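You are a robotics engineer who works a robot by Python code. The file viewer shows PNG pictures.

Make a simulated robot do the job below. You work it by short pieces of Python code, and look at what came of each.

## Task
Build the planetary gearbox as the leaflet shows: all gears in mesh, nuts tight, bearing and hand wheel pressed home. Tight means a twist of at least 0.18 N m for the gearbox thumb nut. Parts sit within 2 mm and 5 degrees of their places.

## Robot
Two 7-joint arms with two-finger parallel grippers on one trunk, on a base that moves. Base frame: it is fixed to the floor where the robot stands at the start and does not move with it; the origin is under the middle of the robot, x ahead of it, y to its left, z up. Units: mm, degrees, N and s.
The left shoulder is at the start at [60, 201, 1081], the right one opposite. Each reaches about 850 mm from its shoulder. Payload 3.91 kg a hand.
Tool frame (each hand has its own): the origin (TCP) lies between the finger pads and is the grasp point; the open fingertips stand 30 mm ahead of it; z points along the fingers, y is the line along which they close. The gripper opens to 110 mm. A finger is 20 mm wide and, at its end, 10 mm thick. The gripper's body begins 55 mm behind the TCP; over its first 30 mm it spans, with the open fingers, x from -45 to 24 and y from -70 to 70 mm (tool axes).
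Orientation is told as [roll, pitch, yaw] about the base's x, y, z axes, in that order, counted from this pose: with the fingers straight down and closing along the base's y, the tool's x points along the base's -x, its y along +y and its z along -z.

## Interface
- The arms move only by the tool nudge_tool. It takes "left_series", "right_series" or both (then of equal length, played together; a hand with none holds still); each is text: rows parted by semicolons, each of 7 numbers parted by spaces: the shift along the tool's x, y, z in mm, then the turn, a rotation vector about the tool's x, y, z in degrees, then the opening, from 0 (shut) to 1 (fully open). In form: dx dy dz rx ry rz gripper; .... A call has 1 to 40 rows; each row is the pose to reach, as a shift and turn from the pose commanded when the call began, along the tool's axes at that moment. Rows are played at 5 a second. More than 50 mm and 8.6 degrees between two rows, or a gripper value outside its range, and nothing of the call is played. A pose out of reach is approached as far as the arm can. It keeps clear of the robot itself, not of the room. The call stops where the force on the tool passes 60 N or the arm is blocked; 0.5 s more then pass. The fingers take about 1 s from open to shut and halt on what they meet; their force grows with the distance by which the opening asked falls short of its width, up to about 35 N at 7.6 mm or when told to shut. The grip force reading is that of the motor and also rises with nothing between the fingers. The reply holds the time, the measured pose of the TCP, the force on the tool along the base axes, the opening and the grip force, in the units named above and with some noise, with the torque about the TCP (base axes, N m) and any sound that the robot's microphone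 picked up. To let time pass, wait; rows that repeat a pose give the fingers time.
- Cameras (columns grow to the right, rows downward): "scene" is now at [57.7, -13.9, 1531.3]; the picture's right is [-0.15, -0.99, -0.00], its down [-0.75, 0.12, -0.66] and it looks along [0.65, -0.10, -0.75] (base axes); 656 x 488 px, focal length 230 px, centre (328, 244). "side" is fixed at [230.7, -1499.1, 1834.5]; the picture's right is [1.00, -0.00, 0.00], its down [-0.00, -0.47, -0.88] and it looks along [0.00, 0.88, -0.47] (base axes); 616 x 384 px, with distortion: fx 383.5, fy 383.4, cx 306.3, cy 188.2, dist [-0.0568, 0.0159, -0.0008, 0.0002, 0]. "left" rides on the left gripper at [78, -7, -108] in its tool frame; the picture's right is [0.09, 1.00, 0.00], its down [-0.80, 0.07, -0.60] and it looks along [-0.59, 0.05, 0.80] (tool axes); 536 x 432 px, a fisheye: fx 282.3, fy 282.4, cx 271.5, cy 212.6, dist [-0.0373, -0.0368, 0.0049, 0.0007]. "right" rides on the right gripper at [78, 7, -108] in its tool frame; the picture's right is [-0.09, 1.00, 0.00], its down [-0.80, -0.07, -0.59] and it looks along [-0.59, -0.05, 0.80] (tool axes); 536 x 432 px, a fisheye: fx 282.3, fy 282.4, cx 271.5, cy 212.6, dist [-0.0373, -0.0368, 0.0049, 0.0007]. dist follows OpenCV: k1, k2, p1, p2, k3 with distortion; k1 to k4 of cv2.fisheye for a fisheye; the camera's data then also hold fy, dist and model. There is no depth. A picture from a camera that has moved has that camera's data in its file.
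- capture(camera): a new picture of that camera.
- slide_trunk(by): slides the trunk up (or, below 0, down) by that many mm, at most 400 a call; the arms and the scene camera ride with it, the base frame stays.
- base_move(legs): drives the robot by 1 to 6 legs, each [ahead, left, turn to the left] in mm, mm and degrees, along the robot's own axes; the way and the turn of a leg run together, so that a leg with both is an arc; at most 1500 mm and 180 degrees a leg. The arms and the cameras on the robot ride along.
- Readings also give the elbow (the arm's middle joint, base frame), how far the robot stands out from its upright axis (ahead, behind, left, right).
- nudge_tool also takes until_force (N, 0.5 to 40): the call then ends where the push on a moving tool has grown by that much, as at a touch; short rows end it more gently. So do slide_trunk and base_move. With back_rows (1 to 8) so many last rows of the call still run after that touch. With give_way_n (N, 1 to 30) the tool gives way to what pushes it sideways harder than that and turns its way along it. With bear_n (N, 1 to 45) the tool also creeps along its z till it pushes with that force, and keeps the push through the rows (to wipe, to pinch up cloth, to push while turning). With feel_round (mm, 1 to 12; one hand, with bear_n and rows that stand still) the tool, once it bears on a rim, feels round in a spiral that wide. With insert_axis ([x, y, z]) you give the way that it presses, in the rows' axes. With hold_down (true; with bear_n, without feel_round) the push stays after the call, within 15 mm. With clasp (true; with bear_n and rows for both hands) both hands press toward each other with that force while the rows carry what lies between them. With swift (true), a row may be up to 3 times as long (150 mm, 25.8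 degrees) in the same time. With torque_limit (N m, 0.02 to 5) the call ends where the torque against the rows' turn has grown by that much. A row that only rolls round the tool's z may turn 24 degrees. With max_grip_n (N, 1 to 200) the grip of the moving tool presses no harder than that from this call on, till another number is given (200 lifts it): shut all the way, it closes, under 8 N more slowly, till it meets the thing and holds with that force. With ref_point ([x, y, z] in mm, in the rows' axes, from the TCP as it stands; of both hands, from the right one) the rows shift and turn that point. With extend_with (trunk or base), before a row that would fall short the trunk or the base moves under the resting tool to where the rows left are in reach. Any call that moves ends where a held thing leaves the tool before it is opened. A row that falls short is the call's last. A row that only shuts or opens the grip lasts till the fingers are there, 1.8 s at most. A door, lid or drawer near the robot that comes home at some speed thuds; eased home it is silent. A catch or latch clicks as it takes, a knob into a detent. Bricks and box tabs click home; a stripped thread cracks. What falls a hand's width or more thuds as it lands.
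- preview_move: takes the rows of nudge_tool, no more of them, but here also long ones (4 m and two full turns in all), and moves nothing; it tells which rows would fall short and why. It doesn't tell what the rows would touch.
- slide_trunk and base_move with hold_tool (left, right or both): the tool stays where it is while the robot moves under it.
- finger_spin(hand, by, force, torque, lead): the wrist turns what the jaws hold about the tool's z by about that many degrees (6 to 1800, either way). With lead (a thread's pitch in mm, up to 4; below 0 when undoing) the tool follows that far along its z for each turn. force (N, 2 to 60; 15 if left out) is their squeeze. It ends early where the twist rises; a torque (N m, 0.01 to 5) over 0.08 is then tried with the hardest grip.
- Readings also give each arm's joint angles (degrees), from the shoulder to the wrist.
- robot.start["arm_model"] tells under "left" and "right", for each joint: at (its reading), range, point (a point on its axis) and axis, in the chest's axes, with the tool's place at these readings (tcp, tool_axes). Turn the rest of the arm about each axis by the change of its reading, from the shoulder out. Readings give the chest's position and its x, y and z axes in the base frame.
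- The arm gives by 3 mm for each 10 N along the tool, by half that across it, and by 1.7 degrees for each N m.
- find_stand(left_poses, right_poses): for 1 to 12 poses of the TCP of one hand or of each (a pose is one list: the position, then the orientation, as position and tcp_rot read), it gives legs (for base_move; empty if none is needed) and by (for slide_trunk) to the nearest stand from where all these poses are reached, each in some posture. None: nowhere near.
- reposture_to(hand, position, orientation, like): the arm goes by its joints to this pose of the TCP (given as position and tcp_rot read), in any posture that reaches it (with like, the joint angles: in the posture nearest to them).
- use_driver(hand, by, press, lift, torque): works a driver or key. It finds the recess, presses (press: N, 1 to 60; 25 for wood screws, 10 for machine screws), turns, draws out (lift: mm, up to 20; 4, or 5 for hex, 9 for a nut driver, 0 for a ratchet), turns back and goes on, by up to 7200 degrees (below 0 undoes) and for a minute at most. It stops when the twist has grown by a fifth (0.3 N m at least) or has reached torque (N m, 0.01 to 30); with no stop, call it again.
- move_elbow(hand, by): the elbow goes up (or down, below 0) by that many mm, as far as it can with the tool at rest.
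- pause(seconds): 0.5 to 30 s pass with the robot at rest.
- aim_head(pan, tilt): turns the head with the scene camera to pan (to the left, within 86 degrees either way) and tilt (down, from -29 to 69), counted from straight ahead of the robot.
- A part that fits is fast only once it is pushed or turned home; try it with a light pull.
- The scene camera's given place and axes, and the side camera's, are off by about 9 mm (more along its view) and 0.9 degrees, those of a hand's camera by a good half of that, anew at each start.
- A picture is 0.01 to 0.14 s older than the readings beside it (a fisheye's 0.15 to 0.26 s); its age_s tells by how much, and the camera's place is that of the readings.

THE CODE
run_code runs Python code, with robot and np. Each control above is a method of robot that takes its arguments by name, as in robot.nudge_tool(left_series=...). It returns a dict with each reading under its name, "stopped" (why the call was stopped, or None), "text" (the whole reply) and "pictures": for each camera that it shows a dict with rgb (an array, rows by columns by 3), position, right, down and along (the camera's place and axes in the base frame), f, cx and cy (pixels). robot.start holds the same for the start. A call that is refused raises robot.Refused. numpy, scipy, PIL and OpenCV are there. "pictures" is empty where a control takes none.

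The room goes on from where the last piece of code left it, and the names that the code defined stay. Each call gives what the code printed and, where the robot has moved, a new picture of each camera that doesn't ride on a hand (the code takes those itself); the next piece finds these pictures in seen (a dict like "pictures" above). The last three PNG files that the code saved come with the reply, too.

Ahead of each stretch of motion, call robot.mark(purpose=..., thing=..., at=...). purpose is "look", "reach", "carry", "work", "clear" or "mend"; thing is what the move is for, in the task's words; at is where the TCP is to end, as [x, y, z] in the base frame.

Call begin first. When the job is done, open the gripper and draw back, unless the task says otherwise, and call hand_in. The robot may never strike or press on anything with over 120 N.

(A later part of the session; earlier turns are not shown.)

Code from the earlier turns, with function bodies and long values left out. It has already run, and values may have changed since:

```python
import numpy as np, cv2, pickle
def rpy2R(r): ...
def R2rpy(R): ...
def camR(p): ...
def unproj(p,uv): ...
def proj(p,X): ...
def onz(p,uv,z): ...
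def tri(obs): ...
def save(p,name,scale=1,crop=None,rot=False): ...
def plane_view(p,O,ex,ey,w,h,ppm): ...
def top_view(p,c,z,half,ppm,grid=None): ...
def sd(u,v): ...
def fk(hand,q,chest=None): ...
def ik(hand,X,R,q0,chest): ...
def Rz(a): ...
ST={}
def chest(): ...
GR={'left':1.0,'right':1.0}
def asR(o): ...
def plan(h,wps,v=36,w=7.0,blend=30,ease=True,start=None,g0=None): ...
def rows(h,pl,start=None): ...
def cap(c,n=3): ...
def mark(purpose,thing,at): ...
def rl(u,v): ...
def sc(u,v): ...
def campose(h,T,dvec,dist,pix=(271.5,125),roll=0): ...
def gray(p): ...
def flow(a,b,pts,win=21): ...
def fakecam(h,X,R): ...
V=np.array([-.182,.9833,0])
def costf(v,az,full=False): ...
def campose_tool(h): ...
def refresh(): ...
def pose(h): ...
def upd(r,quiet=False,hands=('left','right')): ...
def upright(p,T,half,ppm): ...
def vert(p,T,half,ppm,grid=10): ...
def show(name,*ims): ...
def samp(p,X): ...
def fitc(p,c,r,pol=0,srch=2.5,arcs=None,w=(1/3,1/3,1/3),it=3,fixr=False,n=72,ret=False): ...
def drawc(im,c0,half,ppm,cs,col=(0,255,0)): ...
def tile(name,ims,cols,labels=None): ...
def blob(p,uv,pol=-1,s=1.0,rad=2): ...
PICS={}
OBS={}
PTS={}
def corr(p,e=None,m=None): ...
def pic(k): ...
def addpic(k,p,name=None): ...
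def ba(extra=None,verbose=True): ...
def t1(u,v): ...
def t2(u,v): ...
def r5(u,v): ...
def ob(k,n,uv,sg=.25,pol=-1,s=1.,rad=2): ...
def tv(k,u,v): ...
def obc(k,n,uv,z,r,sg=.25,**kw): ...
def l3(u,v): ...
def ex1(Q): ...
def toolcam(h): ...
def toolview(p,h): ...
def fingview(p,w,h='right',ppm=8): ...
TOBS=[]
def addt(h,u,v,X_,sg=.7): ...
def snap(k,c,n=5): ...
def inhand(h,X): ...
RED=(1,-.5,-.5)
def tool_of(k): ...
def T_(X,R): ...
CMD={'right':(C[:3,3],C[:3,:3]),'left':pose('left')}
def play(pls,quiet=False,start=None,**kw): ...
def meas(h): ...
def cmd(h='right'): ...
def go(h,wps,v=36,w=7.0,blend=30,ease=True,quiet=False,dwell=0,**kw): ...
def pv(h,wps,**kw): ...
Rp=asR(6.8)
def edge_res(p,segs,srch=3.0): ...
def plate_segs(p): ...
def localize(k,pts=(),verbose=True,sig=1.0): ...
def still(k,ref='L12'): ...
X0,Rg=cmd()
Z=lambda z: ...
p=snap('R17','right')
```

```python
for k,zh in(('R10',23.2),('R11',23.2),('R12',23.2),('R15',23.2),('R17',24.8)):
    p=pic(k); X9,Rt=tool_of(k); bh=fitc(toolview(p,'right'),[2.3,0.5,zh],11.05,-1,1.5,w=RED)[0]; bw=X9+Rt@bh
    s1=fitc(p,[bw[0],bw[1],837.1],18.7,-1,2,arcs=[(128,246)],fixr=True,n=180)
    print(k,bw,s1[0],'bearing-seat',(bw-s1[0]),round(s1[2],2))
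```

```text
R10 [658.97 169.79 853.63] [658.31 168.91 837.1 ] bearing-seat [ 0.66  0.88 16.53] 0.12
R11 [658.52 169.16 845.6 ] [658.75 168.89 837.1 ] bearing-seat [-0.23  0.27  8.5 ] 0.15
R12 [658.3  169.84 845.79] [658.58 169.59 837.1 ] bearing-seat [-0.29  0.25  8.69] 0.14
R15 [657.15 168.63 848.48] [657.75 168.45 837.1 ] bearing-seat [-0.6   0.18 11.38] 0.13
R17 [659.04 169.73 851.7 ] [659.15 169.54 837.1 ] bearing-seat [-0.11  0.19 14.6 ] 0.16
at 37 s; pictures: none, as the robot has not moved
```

```python
X0,Rg=cmd(); Z=lambda z:np.array([X0[0],X0[1]-.1,z])
mark('work','press the bearing home',Z(870))
play({'right':[(Z(z),Rg,0) for z in(875,872.5,870.8,870,870)]})
l=snap('L18','left'); p=snap('R18','right')
X0,Rg=cmd()
play({'right':[(X0,Rg,0)]*8},bear_n=40)
l=snap('L19','left'); p=snap('R19','right')
for k in('R18','R19'): print(fitc(toolview(pic(k),'right'),[2.8,0,24.8],11.05,-1,1.5,w=RED))
show('l.png',vert(still('L18'),(660,169,845),(30,27),10,5),vert(still('L19'),(660,169,845),(30,27),10,5))
```

```text
t 38.1 stopped: None
  right read [659.0, 169.2, 870.3] [-0.1, 0.2, 6.9] cam [660.16 168.81 870.8 ] [-0.41  0.11  6.89] 
    F [-0.2, -0.4, 3.6] T [0.01, 0.0, 0.01] open 26.7 gf 35.3 q [-44.7, 84.3, 8.1, 44.5, -23.4, 68.4, 62.1]
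  | right joints allow a turn about the tool's z of: [120.0, -240.0]
  | heard: snap
  cmd [661.92 169.22 870.  ] [0.  0.  6.8] rows 5
t 40.0 stopped: None
  right read [660.3, 170.0, 868.5] [-0.1, -0.1, 6.9] cam [660.63 167.91 870.21] [-0.2  -0.06  6.94] 
    F [-4.8, -7.2, 37.1] T [-0.23, 0.1, 0.06] open 26.7 gf 35.0 q [-44.6, 85.0, 8.0, 43.7, -23.3, 68.4, 61.9]
  | left_mean force: [0.03, 0.16, 0.06]
  | right_mean force: [-4.27, -6.76, 32.0]
  | right joints allow a turn about the tool's z of: [120.0, -240.0]
  cmd [661.92 169.22 869.35] [0.  0.  6.8] rows 8
(array([ 1.47,  0.52, 24.8 ]), np.float64(11.036537999123032), np.float64(0.13811010074095798))
(array([ 0.94,  0.47, 24.8 ]), np.float64(11.139896812129695), np.float64(0.1592954689388123))
at 40 s; pictures: scene, side, l.png
```

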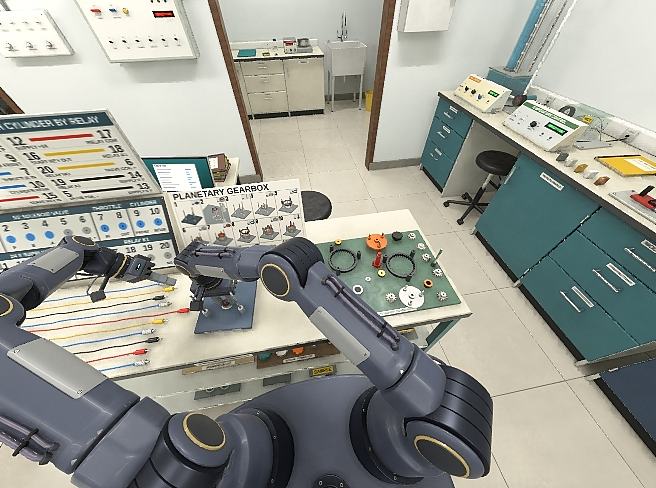

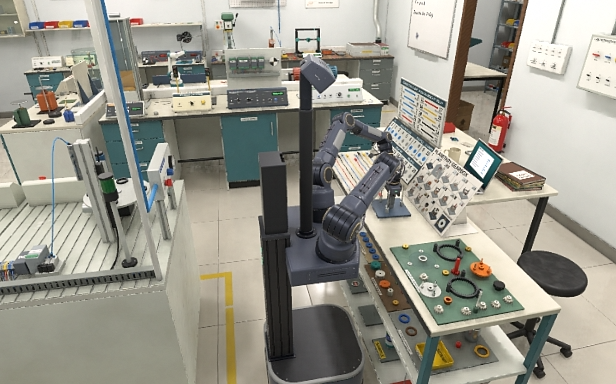

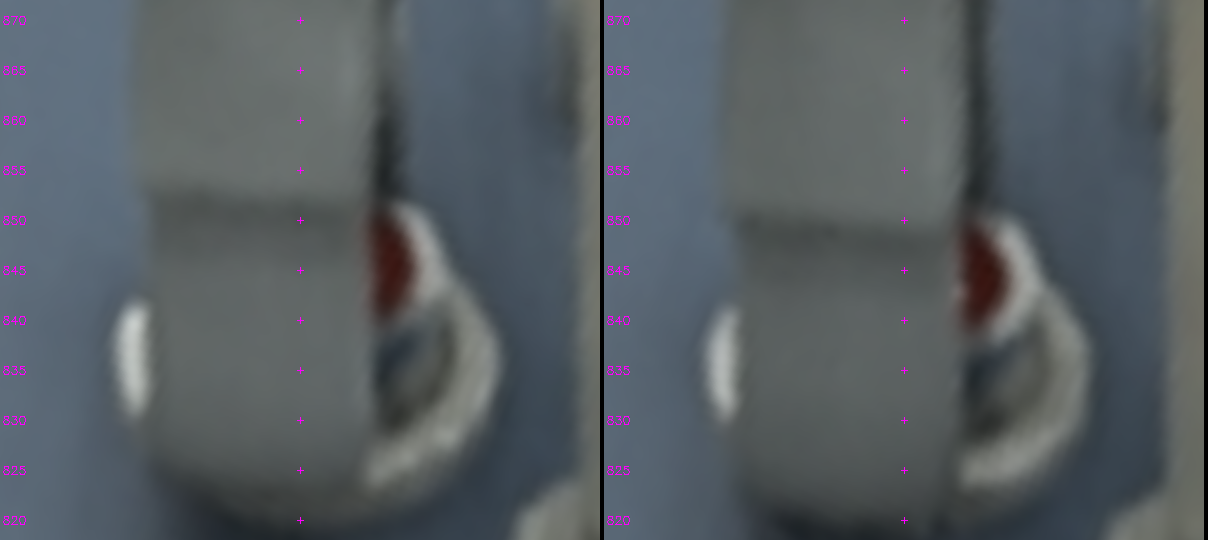

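```python
KZ=2.05
def unload(Ftarget,h='right',g=None,quiet=False,steps=None):
    """shift the commanded pose along z so that the upward force on the tool becomes Ftarget"""
    F=ST[h+'_force'][2]; X0,Rg=cmd(h); X0[2]=meas(h)[0][2]-F/KZ; CMD[h]=(X0.copy(),Rg); d=(F-Ftarget)/KZ
    g=GR[h] if g is None else g
    n=steps or max(1,int(np.ceil(abs(d)/7)))
    return play({h:[(X0+[0,0,d*(i+1)/n],Rg,g) for i in range(n)]+[(X0+[0,0,d],Rg,g)]*2},quiet)
mark('work','check the bearing with a light pull',Z(870))
unload(2); unload(-5)
l=snap('L20','left'); p=snap('R20','right')
print(fitc(toolview(p,'right'),[1.5,0,23.8],11.05,-1,1.5,w=RED))
show('l.png',vert(still('L19'),(660,169,845),(30,27),10,5),vert(still('L20'),(660,169,845),(30,27),10,5))
```

```text
t 41.1 stopped: None
  right read [660.3, 170.0, 868.5] [-0.1, 0.0, 6.9] cam [660.66 167.93 870.25] [-0.21 -0.02  6.97] 
    F [-1.5, -0.7, 4.1] T [0.05, -0.07, 0.03] open 26.7 gf 35.3 q [-44.7, 84.2, 7.8, 44.9, -23.2, 67.8, 62.1]
  | left_mean force: [0.03, -0.11, 0.18]
  | right_mean force: [-1.96, -0.8, 5.53]
  | right joints allow a turn about the tool's z of: [120.0, -240.0]
  cmd [661.92 169.22 868.38] [0.  0.  6.8] rows 5
t 41.8 stopped: None
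  right read [660.5, 169.9, 870.7] [-0.1, 0.2, 7.0] cam [659.   168.06 871.79] [-0.39  0.19  6.98] 
    F [0.5, 2.1, -1.0] T [0.06, -0.02, 0.02] open 26.7 gf 35.5 q [-44.7, 83.9, 7.9, 45.0, -23.1, 68.1, 62.1]
  | left_mean force: [0.29, -0.03, 0.14]
  | right_mean force: [-0.63, 0.93, -0.13]
  | right joints allow a turn about the tool's z of: [120.0, -240.0]
  | heard: pop
  cmd [661.92 169.22 871.82] [0.  0.  6.8] rows 3
(array([ 1.49,  0.49, 23.8 ]), np.float64(11.069692125702908), np.float64(0.1373451352441426))
at 42 s; pictures: scene, side, l.png
```

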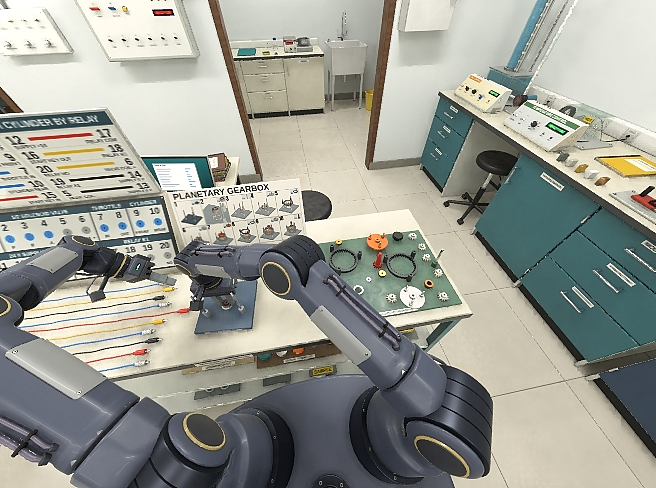

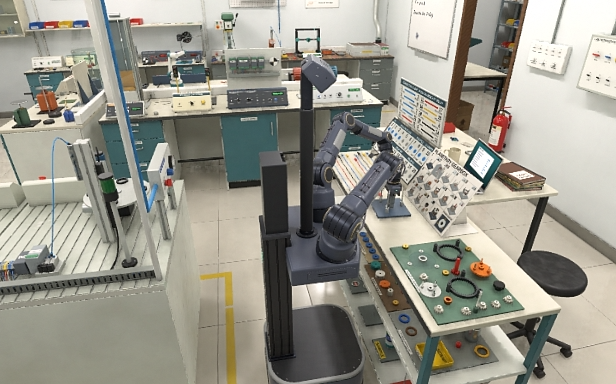

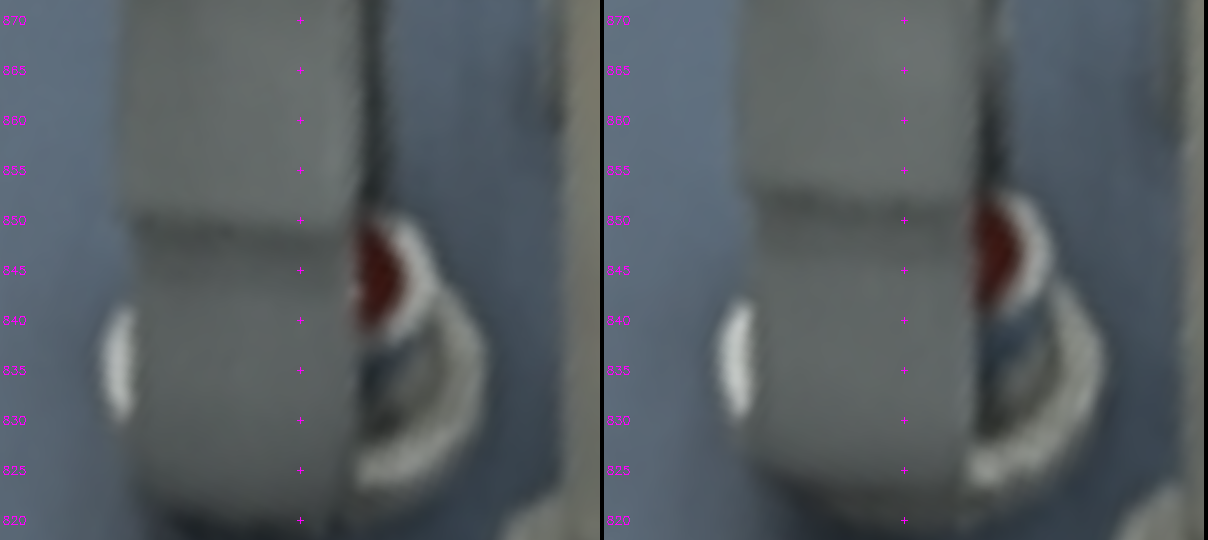

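```python
X0,Rg=cmd(); Z=lambda z:np.array([X0[0],X0[1],z])
mark('mend','lift the bearing clear and set it in its seat again',Z(869))
r=play({'right':[(Z(z),Rg,0) for z in(876,879,876,872.5,870,868.8,868.8)]})
l=snap('L21','left')
if 'snap' in r['text']:
    mark('work','press the bearing home from above',Z(876))
    play({'right':[(Z(868.8),Rg,38/110)]*2+[(Z(z),Rg,38/110) for z in(874,880)]+[(Z(881),Rg,38/110),(Z(881),Rg,0)]})
    l=snap('L22','left')
    show('l.png',vert(still('L21'),(660,169,845),(30,27),10,5),vert(still('L22'),(660,169,845),(30,27),10,5))
```

```text
t 43.5 stopped: None
  right read [659.9, 170.0, 869.4] [-0.1, 0.1, 7.0] cam [659.8  170.13 868.04] [-0.17  0.06  6.85] 
    F [-0.3, -0.3, 1.5] T [0.03, -0.02, 0.02] open 26.7 gf 34.8 q [-44.7, 84.2, 7.7, 44.9, -23.1, 67.9, 62.1]
  | right joints allow a turn about the tool's z of: [120.0, -240.0]
  cmd [661.92 169.22 868.8 ] [0.  0.  6.8] rows 7
at 44 s; pictures: scene, side
```

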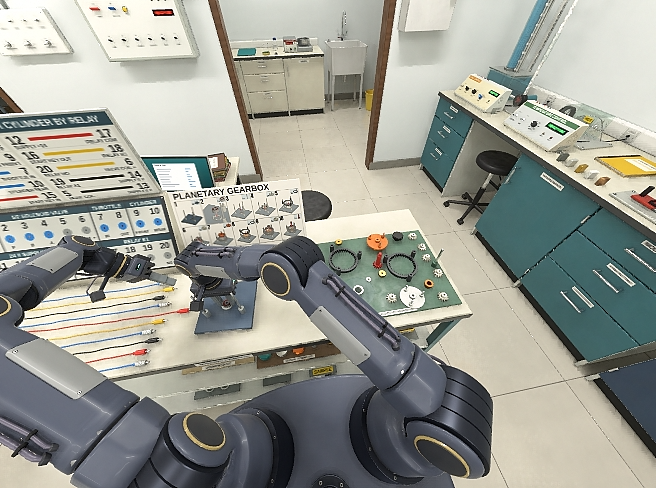

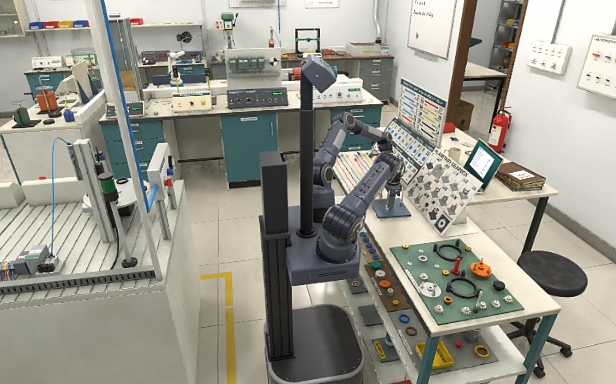

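```python
mark('work','press the bearing home from above',Z(876))
play({'right':[(Z(868.8),Rg,38/110)]*3+[(Z(z),Rg,38/110) for z in(874,880)]+[(Z(881),Rg,38/110),(Z(881),Rg,0),(Z(881),Rg,0)]})
l=snap('L22','left'); p=snap('R22','right')
show('l.png',vert(still('L21'),(660,169,845),(30,27),10,5),vert(still('L22'),(660,169,845),(30,27),10,5))
```

```text
t 46.5 stopped: None
  right read [659.0, 170.1, 879.5] [-0.2, 0.3, 7.0] cam [659.52 170.58 880.6 ] [-0.49  0.2   6.84] 
    F [0.4, 0.0, -0.1] T [-0.03, -0.03, 0.03] open 0.2 gf 27.8 q [-45.1, 83.5, 7.8, 44.3, -22.8, 69.4, 61.9]
  | left_mean force: [-0.09, -0.2, 0.13]
  | right_mean force: [-0.37, -0.19, -0.09]
  | right joints allow a turn about the tool's z of: [120.0, -240.0]
  cmd [661.92 169.22 881.  ] [0.  0.  6.8] rows 8
at 47 s; pictures: scene, side, l.png
```

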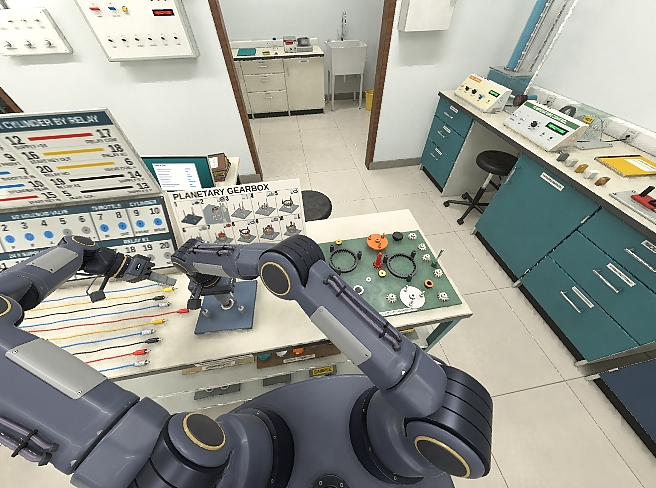

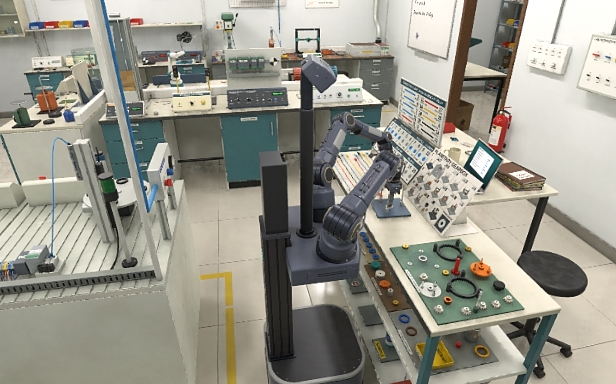

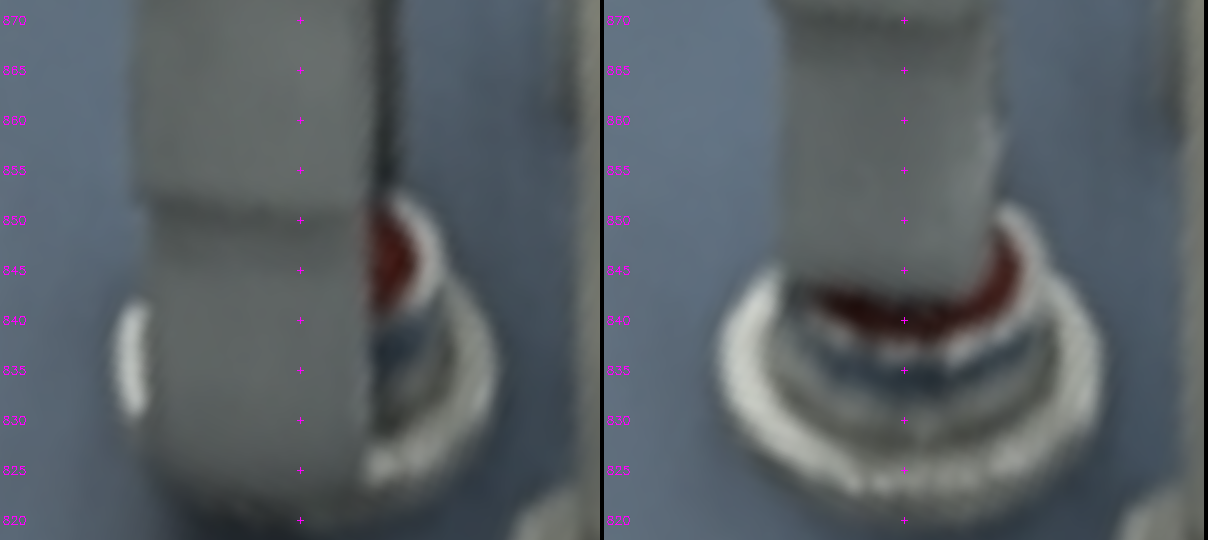

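```python
X0,Rg=cmd()
play({'right':[(X0-[0,0,3],Rg,0)]*12},bear_n=45)
l=snap('L23','left'); p=snap('R23','right')
show('l.png',vert(still('L22'),(660,169,845),(30,27),10,5),vert(still('L23'),(660,169,845),(30,27),10,5))
```

```text
t 49.1 stopped: None
  right read [659.5, 170.4, 877.3] [0.0, -0.1, 6.8] cam [659.32 169.04 878.52] [-0.17  0.    6.78] 
    F [-5.3, -9.8, 45.4] T [-0.36, 0.19, 0.01] open 0.2 gf 26.7 q [-45.0, 84.4, 7.6, 43.3, -22.7, 69.3, 61.8]
  | left_mean force: [-0.16, -0.03, -0.03]
  | right_mean force: [-4.18, -8.84, 40.18]
  | right joints allow a turn about the tool's z of: [120.0, -240.0]
  | heard: snap
  cmd [661.92 169.22 877.91] [0.  0.  6.8] rows 12
at 49 s; pictures: scene, side, l.png
```

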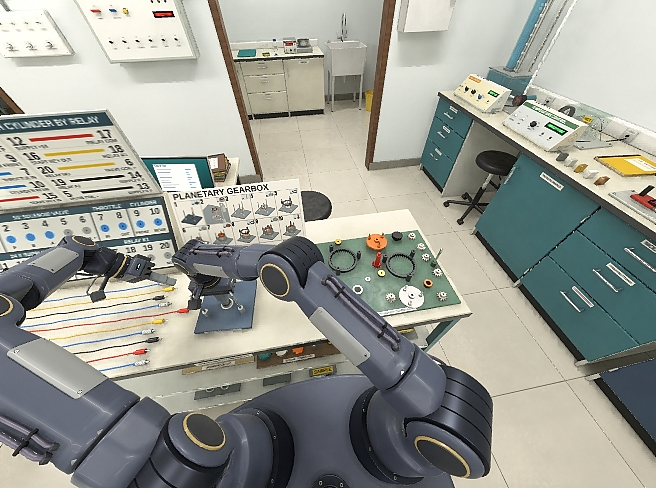

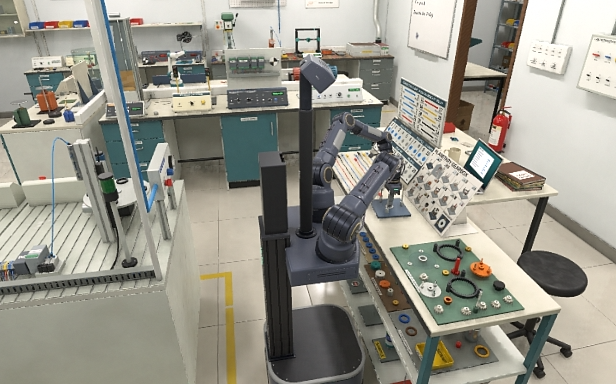

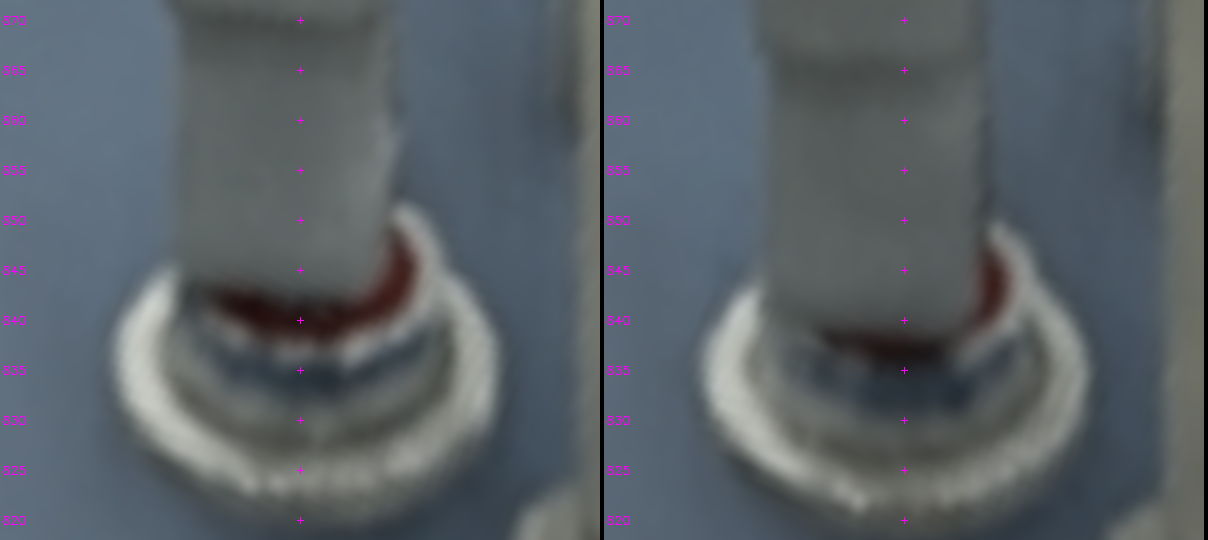

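```python
F=ST['right_force'][2]; X0,Rg=cmd(); X0[2]=877.9-F/KZ; CMD['right']=(X0.copy(),Rg)
Z=lambda z:np.array([X0[0],X0[1],z])
mark('work','check the bearing with a light pull',Z(872.5))
play({'right':[(Z(z),Rg,0) for z in(866,876,883)]+[(Z(884),Rg,38/110)]*2+[(Z(z),Rg,38/110) for z in(879,874.5,873.5,873.5,873.5,873.5)]})
l=snap('L24','left'); p=snap('R24','right')
zt=meas('right')[0][2]; print(zt,fitc(toolview(p,'right'),[1.5,0,zt-845.6],11.05,-1,1.5,w=RED))
show('l.png',vert(still('L24'),(660,169,845),(30,27),10,5),top_view(p,PTS['seat'],845.6,27,10))
```

```text
t 51.4 stopped: None
  right read [660.2, 170.5, 872.8] [-0.4, -0.1, 6.8] cam [660.64 169.59 872.89] [-0.49 -0.24  6.85] 
    F [0.3, -1.4, 0.4] T [0.0, -0.02, 0.01] open 38.0 gf 0.1 q [-45.2, 84.0, 7.2, 44.6, -22.7, 68.3, 62.1]
  | left_mean force: [0.02, -0.06, 0.04]
  | right_mean force: [0.15, 0.21, -0.03]
  | right joints allow a turn about the tool's z of: [120.0, -240.0]
  cmd [661.92 169.22 873.5 ] [0.  0.  6.8] rows 11
872.8464530882031 (array([ 1.73, -0.1 , 27.25]), np.float64(10.981873266432983), np.float64(0.10884959245671985))
at 51 s; pictures: scene, side, l.png
```

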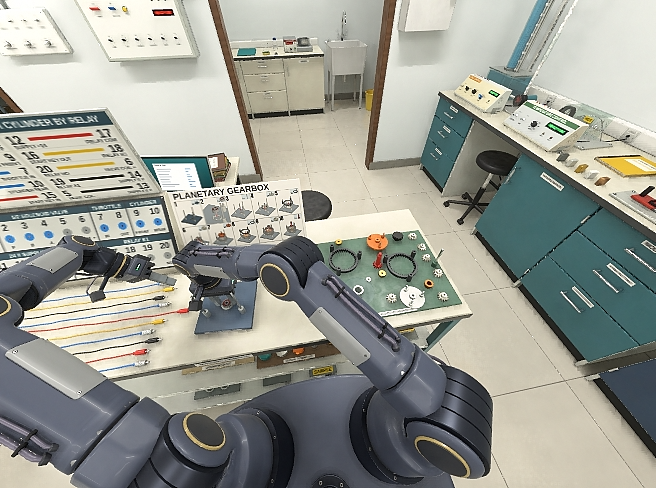

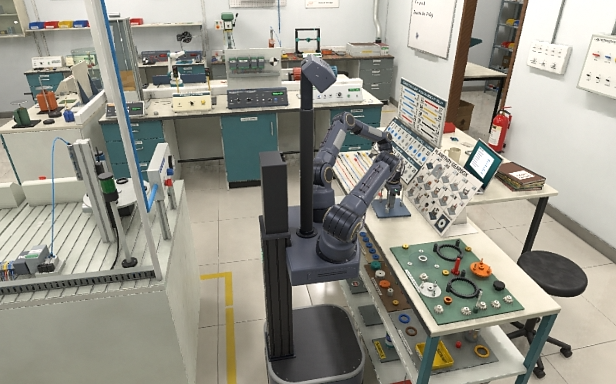

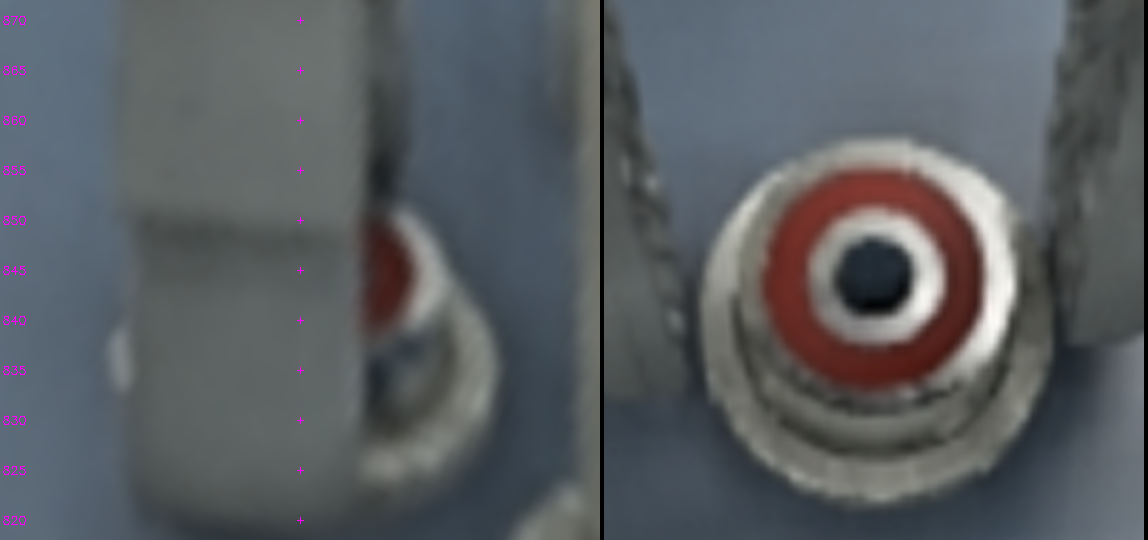

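```python
X0,Rg=cmd(); X1=X0+Rg@[0,-0.6,0.8]
play({'right':[(X1,Rg,38/110),(X1,Rg,0),(X1,Rg,0),(X1,Rg,0)]},max_grip_n=15)
play({'right':[(X1+[0,0,1.3],Rg,0)]*4})
```

```text
t 53.5 stopped: None
  right read [661.1, 169.6, 871.6] [-0.1, 0.0, 6.7] cam [660.75 169.28 871.67] [-0.34  0.05  6.83] 
    F [1.2, -0.8, 0.5] T [-0.04, -0.04, -0.02] open 27.1 gf 12.5 q [-45.1, 84.0, 7.2, 44.9, -22.6, 68.0, 62.1]
  | left_mean force: [0.22, 0.03, -0.13]
  | right_mean force: [0.39, -0.99, 0.3]
  | right joints allow a turn about the tool's z of: [120.0, -240.0]
  cmd [661.99 168.63 872.7 ] [0.  0.  6.8] rows 4
t 54.4 stopped: None
  right read [661.1, 169.6, 871.6] [-0.2, 0.0, 6.7] cam [660.74 169.25 871.66] [-0.35  0.06  6.83] 
    F [0.1, -0.9, -6.2] T [0.0, -0.03, 0.0] open 27.1 gf 11.9 q [-45.1, 83.9, 7.2, 45.0, -22.6, 67.9, 62.1]
  | left_mean force: [0.09, -0.32, 0.22]
  | right_mean force: [0.52, -0.27, -4.85]
  | right joints allow a turn about the tool's z of: [120.0, -240.0]
  cmd [661.99 168.63 874.  ] [0.  0.  6.8] rows 4
at 54 s; pictures: scene, side
```

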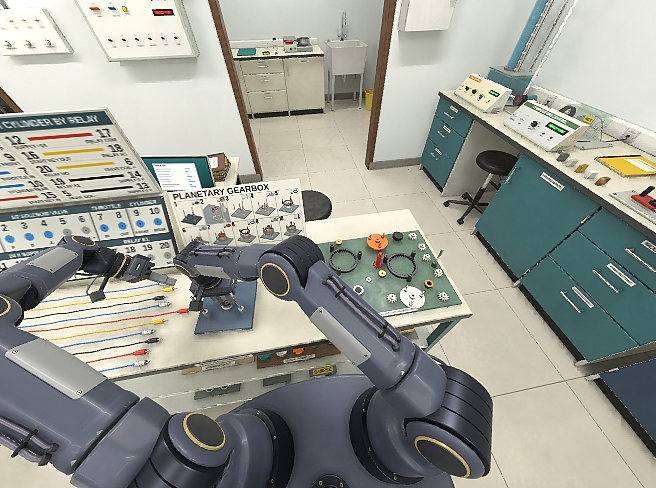

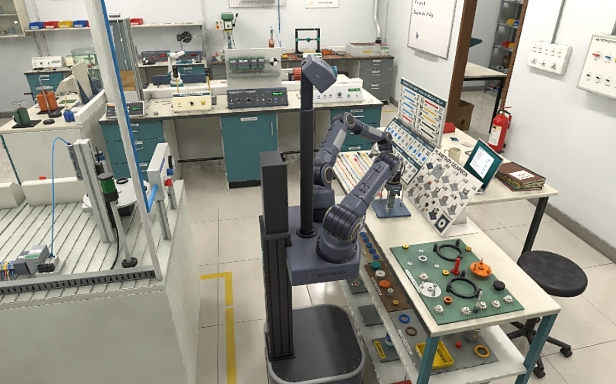

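```python
TOBS.append(('right',np.array([3.95,0,20.9]),proj(toolcam('right'),[2.75,0.56,23.2])[0],.3))
def ex2(Q): return np.r_[ex1(Q),(Q['seat'][2]-839.4)/.3]
old=PTS['seat'].copy()
ob('R4','shT',t1(1310,264),.6,0); ob('S4','shT',sc(1087,318),.7,0); ob('L4','shT',l3(1003,457),1.0,0)
ba(ex2,verbose=1)
for n in('seat','pt0','sp0','cFL','matFL','rA1','nut3','carW','carO','shT'): print(n,PTS[n])
print(fitc(toolview(PICS['R10'],'right'),[3.9,0,21],11.05,-1,1.5,w=RED))
addpic('S9',cap('scene',8)); addpic('D9',cap('side',8))
T=PTS['shT'].copy(); T[2]=880
show('t1.png',vert(pic('R4'),T,(25,70),6),vert(pic('S9'),T,(25,70),6),vert(pic('L4'),T,(25,70),6),vert(pic('D9'),T,(25,70),6))
```

```text
left [ 0.59  3.15 -1.04 -0.14 -0.37 -0.35] +- [0.42 0.4  0.61 0.12 0.12 0.1 ]
right [-1.47  5.18 -6.31 -0.19 -0.08  0.27] +- [0.28 0.3  0.59 0.1  0.09 0.09]
scene [ 2.53  0.72  8.72 -0.38 -0.04  0.9 ] +- [3.24 3.23 1.59 0.24 0.22 0.12]
R4 18 rms 0.15 [ 0.85  1.12 -0.5  -0.01 -0.02  0.04] []
R5 11 rms 0.26 [ 0.49 -0.4  -0.4   0.03  0.05  0.02] []
L2 25 rms 0.42 [-1.96 -0.58  1.61 -0.02  0.02  0.05] []
L4 10 rms 0.59 [-1.4  -0.76 -0.17  0.01  0.02 -0.05] []
S4 23 rms 0.40 [ 0.01 -0.01 -0.01  0.    0.   -0.  ] []
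L0 4 rms 0.39 [ 0.16 -0.33 -0.16 -0.02  0.   -0.03] []
R0 1 rms 0.39 [-0.17  0.56  0.28  0.07 -0.02  0.05] []
R7 6 rms 0.35 [ 0.27 -0.34  0.41 -0.02 -0.04 -0.  ] [('earA', 0.8)]
R9 10 rms 0.26 [ 0.99  1.14  0.77  0.01 -0.02 -0.1 ] []
L9 9 rms 0.90 [-0.23 -0.81  1.75 -0.09 -0.05 -0.01] [('sp1', 2.0)]
seat [659.74 168.88 839.01]
pt0 [721.08 176.35 957.99]
sp0 [721.02 176.34 861.12]
cFL [732.23 261.56 834.8 ]
matFL [928.58 -98.08 825.42]
rA1 [ 889.24 -165.48  864.18]
nut3 [ 928.45 -191.59  842.08]
carW [ 694.86 -429.6   843.7 ]
carO [ 921.09 -340.18  863.6 ]
shT [ 825.66 -536.79  921.66]
(array([ 3.84,  0.21, 21.  ]), np.float64(10.93492640656918), np.float64(0.13210611066306294))
at 54 s; pictures: t1.png
```

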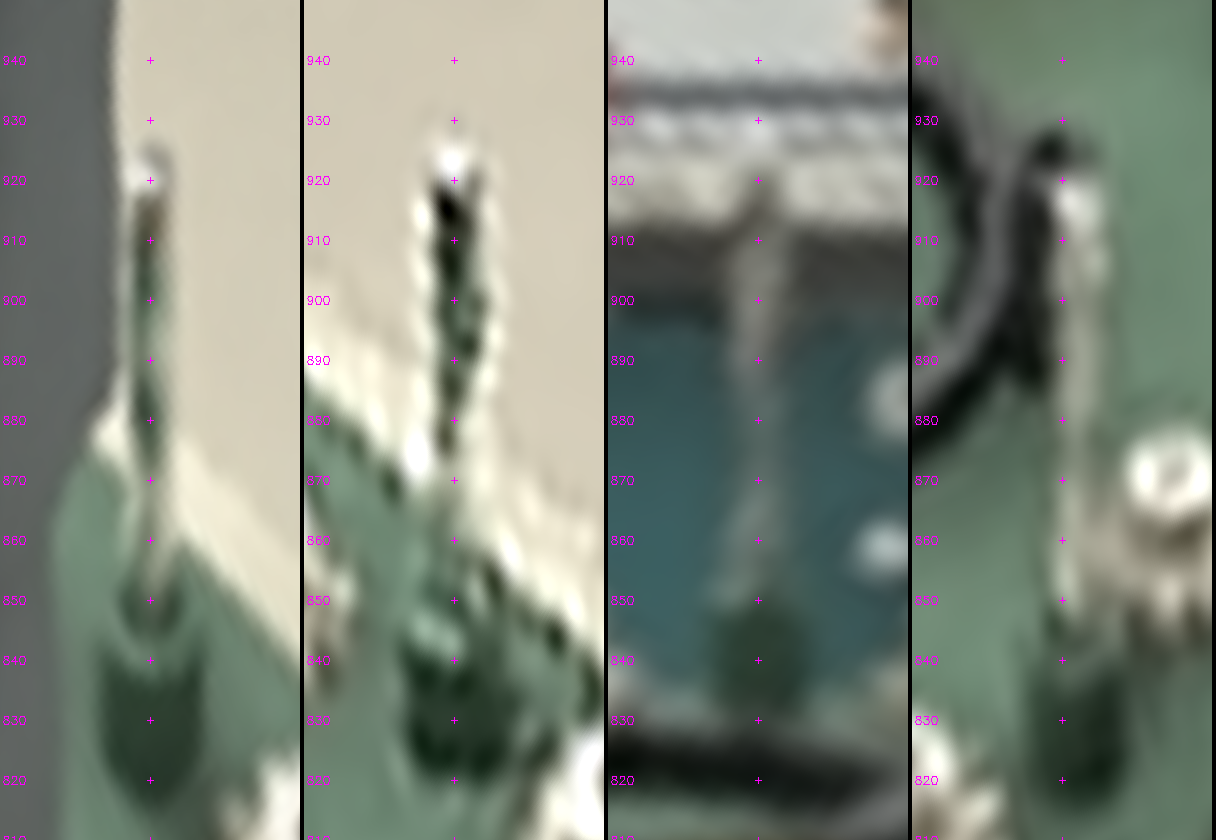

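```python
X0,Rg=cmd()
mark('clear','the bearing',[X0[0],X0[1],1000])
Xs=np.array([825.7,-536.8,925.])
pl=[(X0-[0,0,1.3],Rg,38/110)]*3
pl+=plan('right',[(np.r_[X0[:2],1010],Rp,38),(np.r_[X0[:2],1015]-V*70,Rp,None)],v=40,start=(X0-[0,0,1.3],Rg),ease=False)[:-1]
s=pl[-1]
play({'right':pl},max_grip_n=200) if False else None
# one flowing path: rise between the posts, cross over, come down round the shaft
pl=[(X0-[0,0,1.3],Rg,38/110)]*3+plan('right',[(np.r_[X0[:2],1015],Rp,38),(Xs+[0,0,75],Rp,None),(Xs,Rp,None)],v=42,blend=35,start=(X0-[0,0,1.3],Rg))
pl+=[pl[-1]]*3
for p_ in pl[:10]: print(p_[0])
mark('reach','the shaft',Xs)
play({'right':pl},max_grip_n=200)
p=snap('R30','right'); save(p,'r.png',2.5,(0,0,536,280),rot=True)
show('t1.png',vert(p,[825.7,-536.8,880],(30,60),8))
```

```text
[661.99 168.63 872.7 ]
[661.99 168.63 872.7 ]
[661.99 168.63 872.7 ]
[661.99 168.63 897.48]
[661.99 168.63 938.78]
[661.99 168.63 980.08]
[ 664.75  156.72 1008.9 ]
[ 672.76  122.19 1014.01]
[ 682.1    81.97 1013.16]
[ 691.43   41.75 1012.3 ]
t 60.7 stopped: None
  right read [824.5, -537.4, 924.3] [-0.2, 0.1, 6.7] cam [ 824.14 -538.34  925.16] [-0.32  0.06  6.86] 
    F [0.9, -0.8, -0.5] T [-0.02, 0.01, -0.01] open 38.2 gf 0.1 q [27.1, 36.3, -2.6, 78.9, -19.4, 56.3, -15.8]
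  | left_mean force: [-0.32, -0.03, 0.17]
  | right_mean force: [0.18, 0.07, -0.11]
  | right joints allow a turn about the tool's z of: [230.0, -170.0]
  cmd [ 825.7 -536.8  925. ] [0.  0.  6.8] rows 30
at 61 s; pictures: scene, side, r.png, t1.png
```

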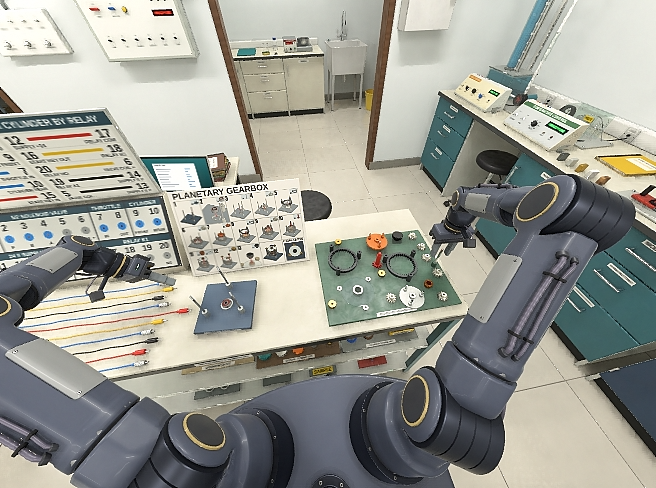

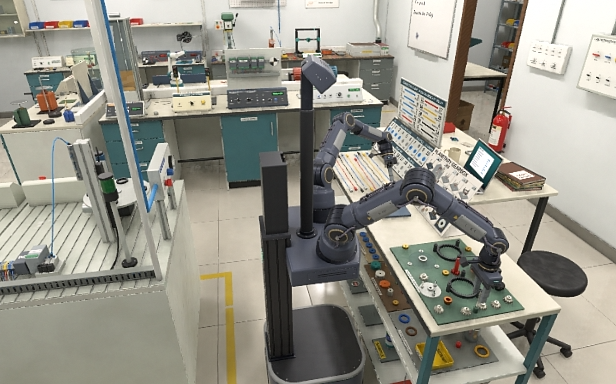

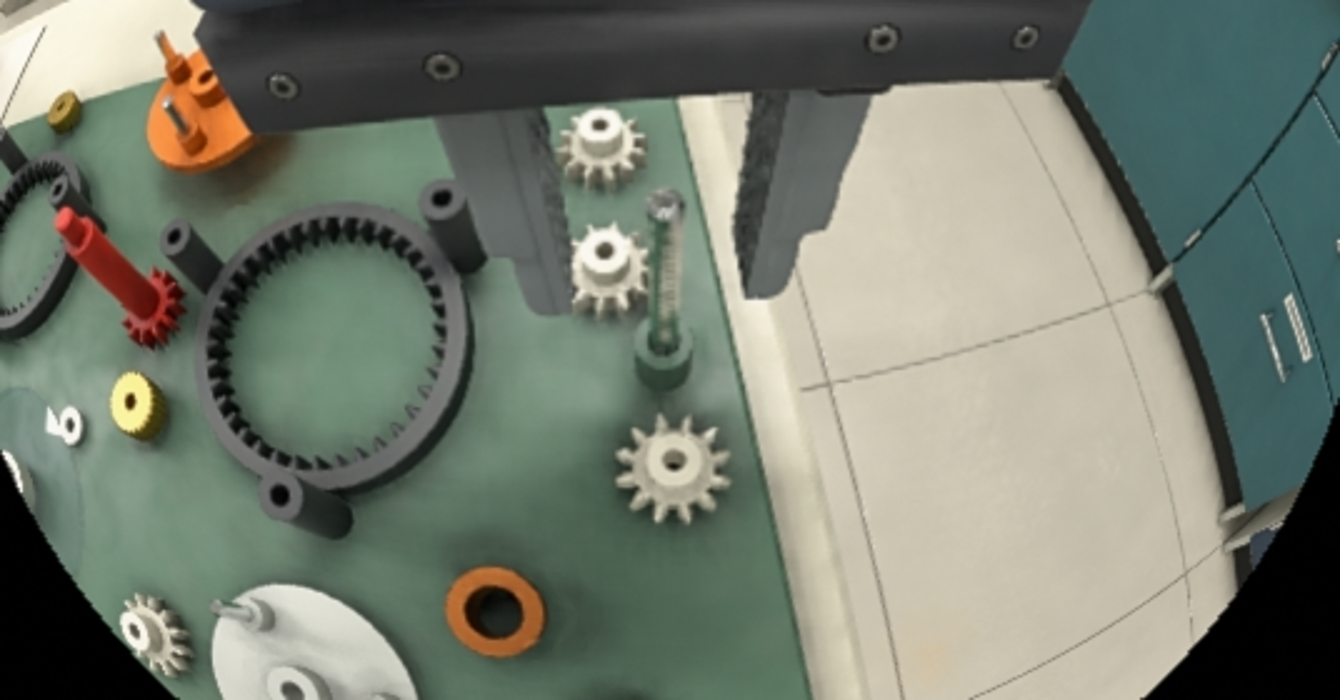

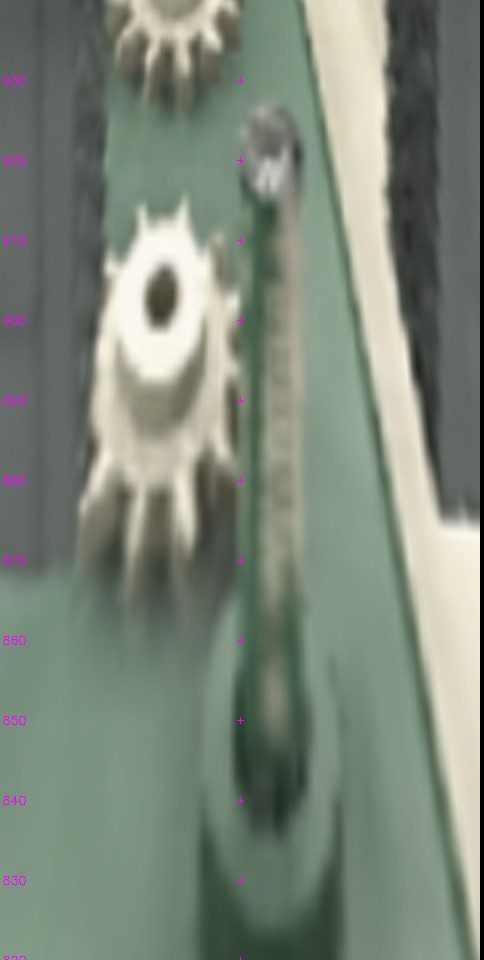

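```python
for n,uv,s_ in (('pl3',(675,460),2),('pl4',(606,251),1.8),('pl5',(600,126),1.5),('pl1',(135,631),1.2),('nut2',(131,401),1.5),('rB1',(176,236),1.5),('rB2',(441,198),2),('rB3',(280,495),2),('earB',(70,425),1.2),('rA2',(58,188),1.2),('carW',(289,690),2)): ob('R30',n,r5(*uv),.3,s=s_)
print(obc('R30','bush',r5(495,610),845,14.5,sg=.3,pol=-1,w=RED,srch=2.5),obc('R4','bush',OBS['R4']['bush'][:2],845,14.5,sg=.3,pol=-1,w=RED,srch=2.5))
ob('R30','shT',r5(665,204),.6,0); ob('R30','hold',r5(663,350),.7,0); ob('R4','hold',proj(pic('R4'),[825.7,-536.8,848])[0],1.,0)
del OBS['L2']['pl1']; ob('L2','pl1',rl(953,719),.8,0)
def ex3(Q):
    o=[ex2(Q)]
    for g in(('rB1','rB2','rB3'),('pl1','pl3')):
        z=np.array([Q[n][2] for n in g]); o.append((z-z.mean())/.15)
    return np.concatenate(o)
for n in('rB1','rB3','pl3','bush','hold'): PTS[n]=tri([(pic(k),OBS[k][n][:2]) for k in('R4','R30')])[0]
PTS.pop('pl4',None); PTS.pop('pl5',None)
ba(ex3,verbose=1)
for n in('shT','hold','rB1','rB2','rB3','pl1','pl3','bush','carW','seat'): print(n,PTS[n])
X9,Rt=tool_of('R30'); print(X9,'shaft top in hand',Rt.T@(PTS['shT']-X9),Rt.T@(PTS['hold']-X9))
p=pic('R30')
show('t1.png',top_view(p,PTS['pl3'],838.5,22,14,grid=5),vert(p,np.r_[PTS['pl1'][:2],840],(22,22),14,5))
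show('t2.png',vert(p,np.r_[PTS['carW'][:2],845],(45,30),8,5),vert(p,np.r_[PTS['carO'][:2],860],(45,35),7,5))
```

```text
(array([ 741.09, -497.01,  845.  ]), 13.87, 0.13) (array([ 740.68, -492.96,  845.  ]), 14.41, 0.38)
left [ 0.57  3.18 -1.18 -0.14 -0.38 -0.34] +- [0.41 0.4  0.61 0.11 0.11 0.1 ]
right [-1.32  5.26 -6.68 -0.17 -0.13  0.28] +- [0.26 0.29 0.56 0.09 0.08 0.08]
scene [ 2.29  0.46  7.67 -0.4   0.02  0.91] +- [3.24 3.23 1.49 0.24 0.21 0.12]
R4 23 rms 0.35 [ 0.51  0.66 -0.   -0.03 -0.01  0.01] [('carW', 0.9)]
R5 11 rms 0.25 [ 0.63 -0.81 -0.49  0.01  0.06  0.02] []
L2 25 rms 0.46 [-2.14 -0.85  1.73 -0.02  0.01  0.03] []
L4 10 rms 0.58 [-1.4  -0.74 -0.13  0.02  0.02 -0.04] []
S4 23 rms 0.42 [ 0.01 -0.01 -0.01  0.    0.   -0.  ] []
L0 4 rms 0.37 [ 0.09 -0.38 -0.18 -0.02  0.01 -0.03] []
R0 1 rms 0.43 [-0.21  0.6   0.28  0.07 -0.01  0.05] []
R7 6 rms 0.35 [ 0.44 -0.78  0.17 -0.04 -0.05 -0.  ] [('earA', 0.8)]
R9 10 rms 0.27 [ 1.02  1.01  0.58  0.03 -0.03 -0.1 ] []
L9 9 rms 0.89 [-0.22 -0.77  1.78 -0.09 -0.05 -0.01] [('sp1', 2.0)]
R30 12 rms 0.16 [ 0.26  1.33  0.11  0.   -0.01  0.02] []
shT [ 826.92 -539.12  920.48]
hold [ 823.96 -539.1   847.2 ]
rB1 [ 842.4  -363.35  863.94]
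rB2 [ 864.16 -468.38  863.95]
rB3 [ 762.6  -434.65  863.89]
pl1 [ 689.94 -362.85  846.67]
pl3 [ 789.05 -543.02  846.66]
bush [ 741.11 -495.02  842.69]
carW [ 696.07 -430.66  841.95]
seat [659.69 168.8  838.97]
[ 824.41 -536.98  925.28] shaft top in hand [-2.24 -2.4   4.82] [ 0.64 -1.62 78.09]
at 61 s; pictures: t1.png, t2.png
```

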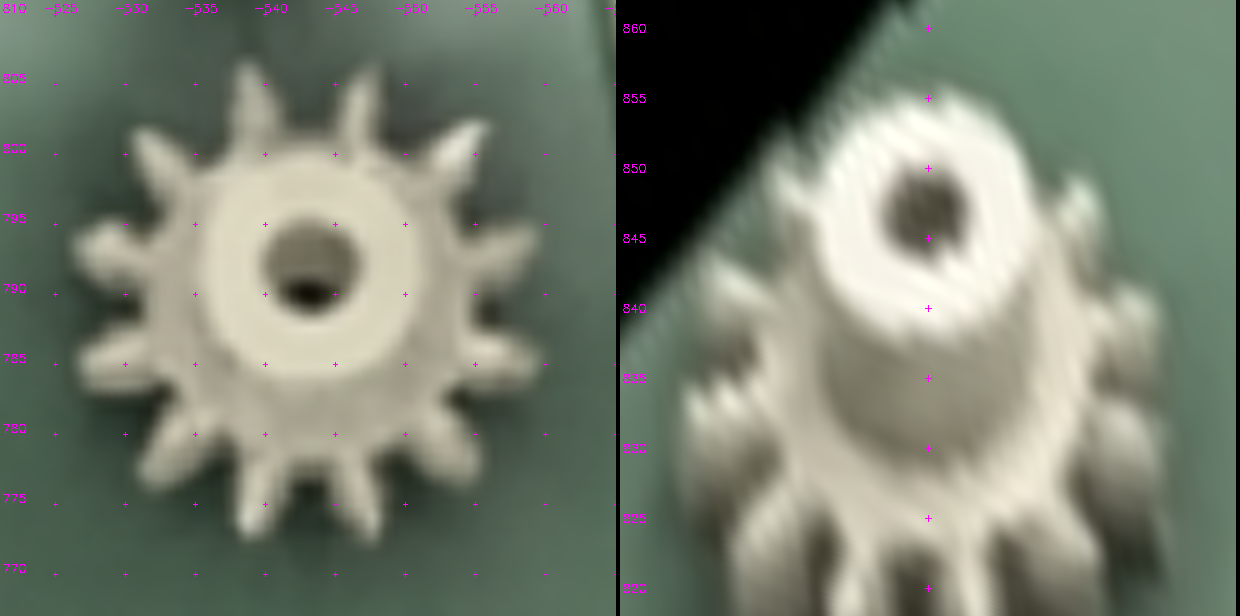

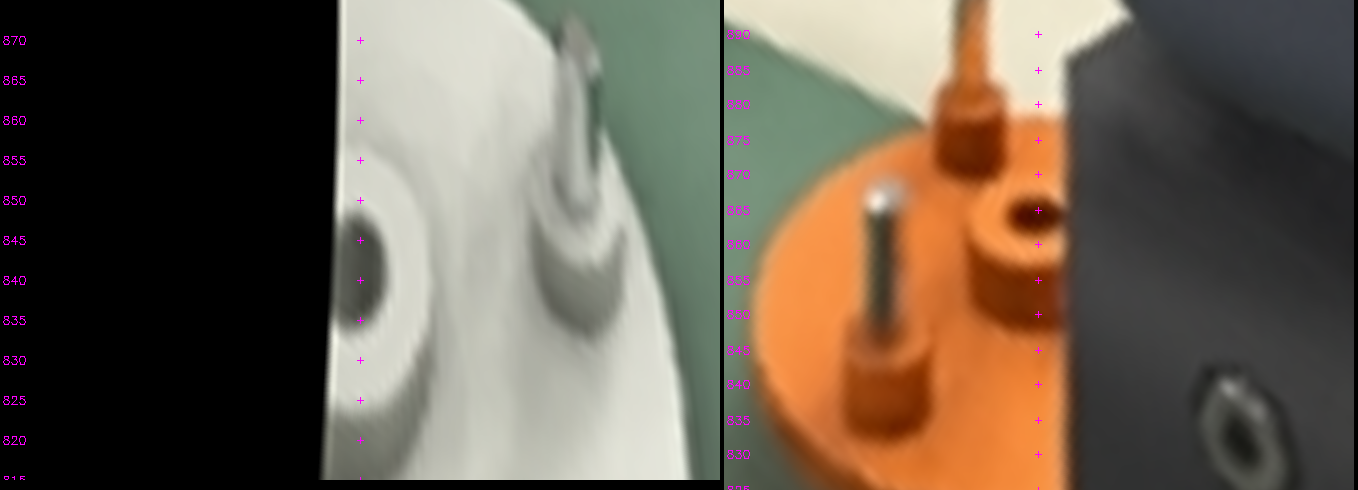

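```python
X0,Rg=cmd(); X1=X0+Rg@[-0.6,-2.2,0]
play({'right':[(X1,Rg,20/110),(X1,Rg,0),(X1,Rg,0)]})
C0=PTS['seat'][:2].copy()
def C3(z,d=(0,0)): return np.array([C0[0]+d[0],C0[1]+d[1],z],float)
def pol(r,a,z): return C3(z,(r*np.cos(np.radians(a)),r*np.sin(np.radians(a))))
BIAS=np.array([1.2,-0.3,0.5])   # commanded minus reached, seen at the plate
mark('carry','the shaft into the bearing',C3(934))
pl=[(X1+[0,0,d],Rg,0) for d in(8,22,40)]
pl+=plan('right',[(X1+[-5,20,95],Rp,None),(pol(95,307,1015),Rp,None),(C3(985)+BIAS,Rp,None),(C3(953)+BIAS,Rp,None)],v=40,blend=25,start=(X1+[0,0,40],Rg))
pl+=[pl[-1]]*3
play({'right':pl})
p=snap('R31','right'); l=snap('L31','left')
save(p,'r.png',2.5,(0,0,536,280),rot=True); show('l.png',vert(still('L31'),(660,169,890),(70,70),7))
```

```text
t 62.1 stopped: None
  right read [824.9, -539.1, 925.6] [-0.4, 0.1, 6.8] cam [ 824.1  -539.84  925.77] [-0.48 -0.01  6.92] 
    F [0.7, -0.3, 1.0] T [-0.03, 0.0, 0.01] open 6.8 gf 34.8 q [27.2, 36.3, -2.7, 78.7, -19.4, 56.5, -16.0]
  | left_mean force: [-0.04, -0.03, -0.13]
  | right_mean force: [-0.21, -0.28, 0.15]
  | right joints allow a turn about the tool's z of: [230.0, -170.0]
  cmd [ 826.56 -538.91  925.  ] [0.  0.  6.8] rows 3
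t 68.5 stopped: None
  right read [659.6, 171.3, 954.3] [0.0, 0.1, 6.8] cam [660.13 170.86 952.88] [-0.21  0.11  6.79] 
    F [0.0, -0.2, -1.0] T [-0.01, 0.02, 0.0] open 6.8 gf 34.8 q [-47.2, 77.6, 7.0, 42.1, -20.1, 76.9, 60.8]
  | left_mean force: [-0.04, -0.09, -0.18]
  | right_mean force: [-0.08, 0.02, -0.29]
  | right joints allow a turn about the tool's z of: [120.0, -240.0]
  cmd [660.89 168.5  953.5 ] [0.  0.  6.8] rows 28
at 69 s; pictures: scene, side, r.png, l.png
```

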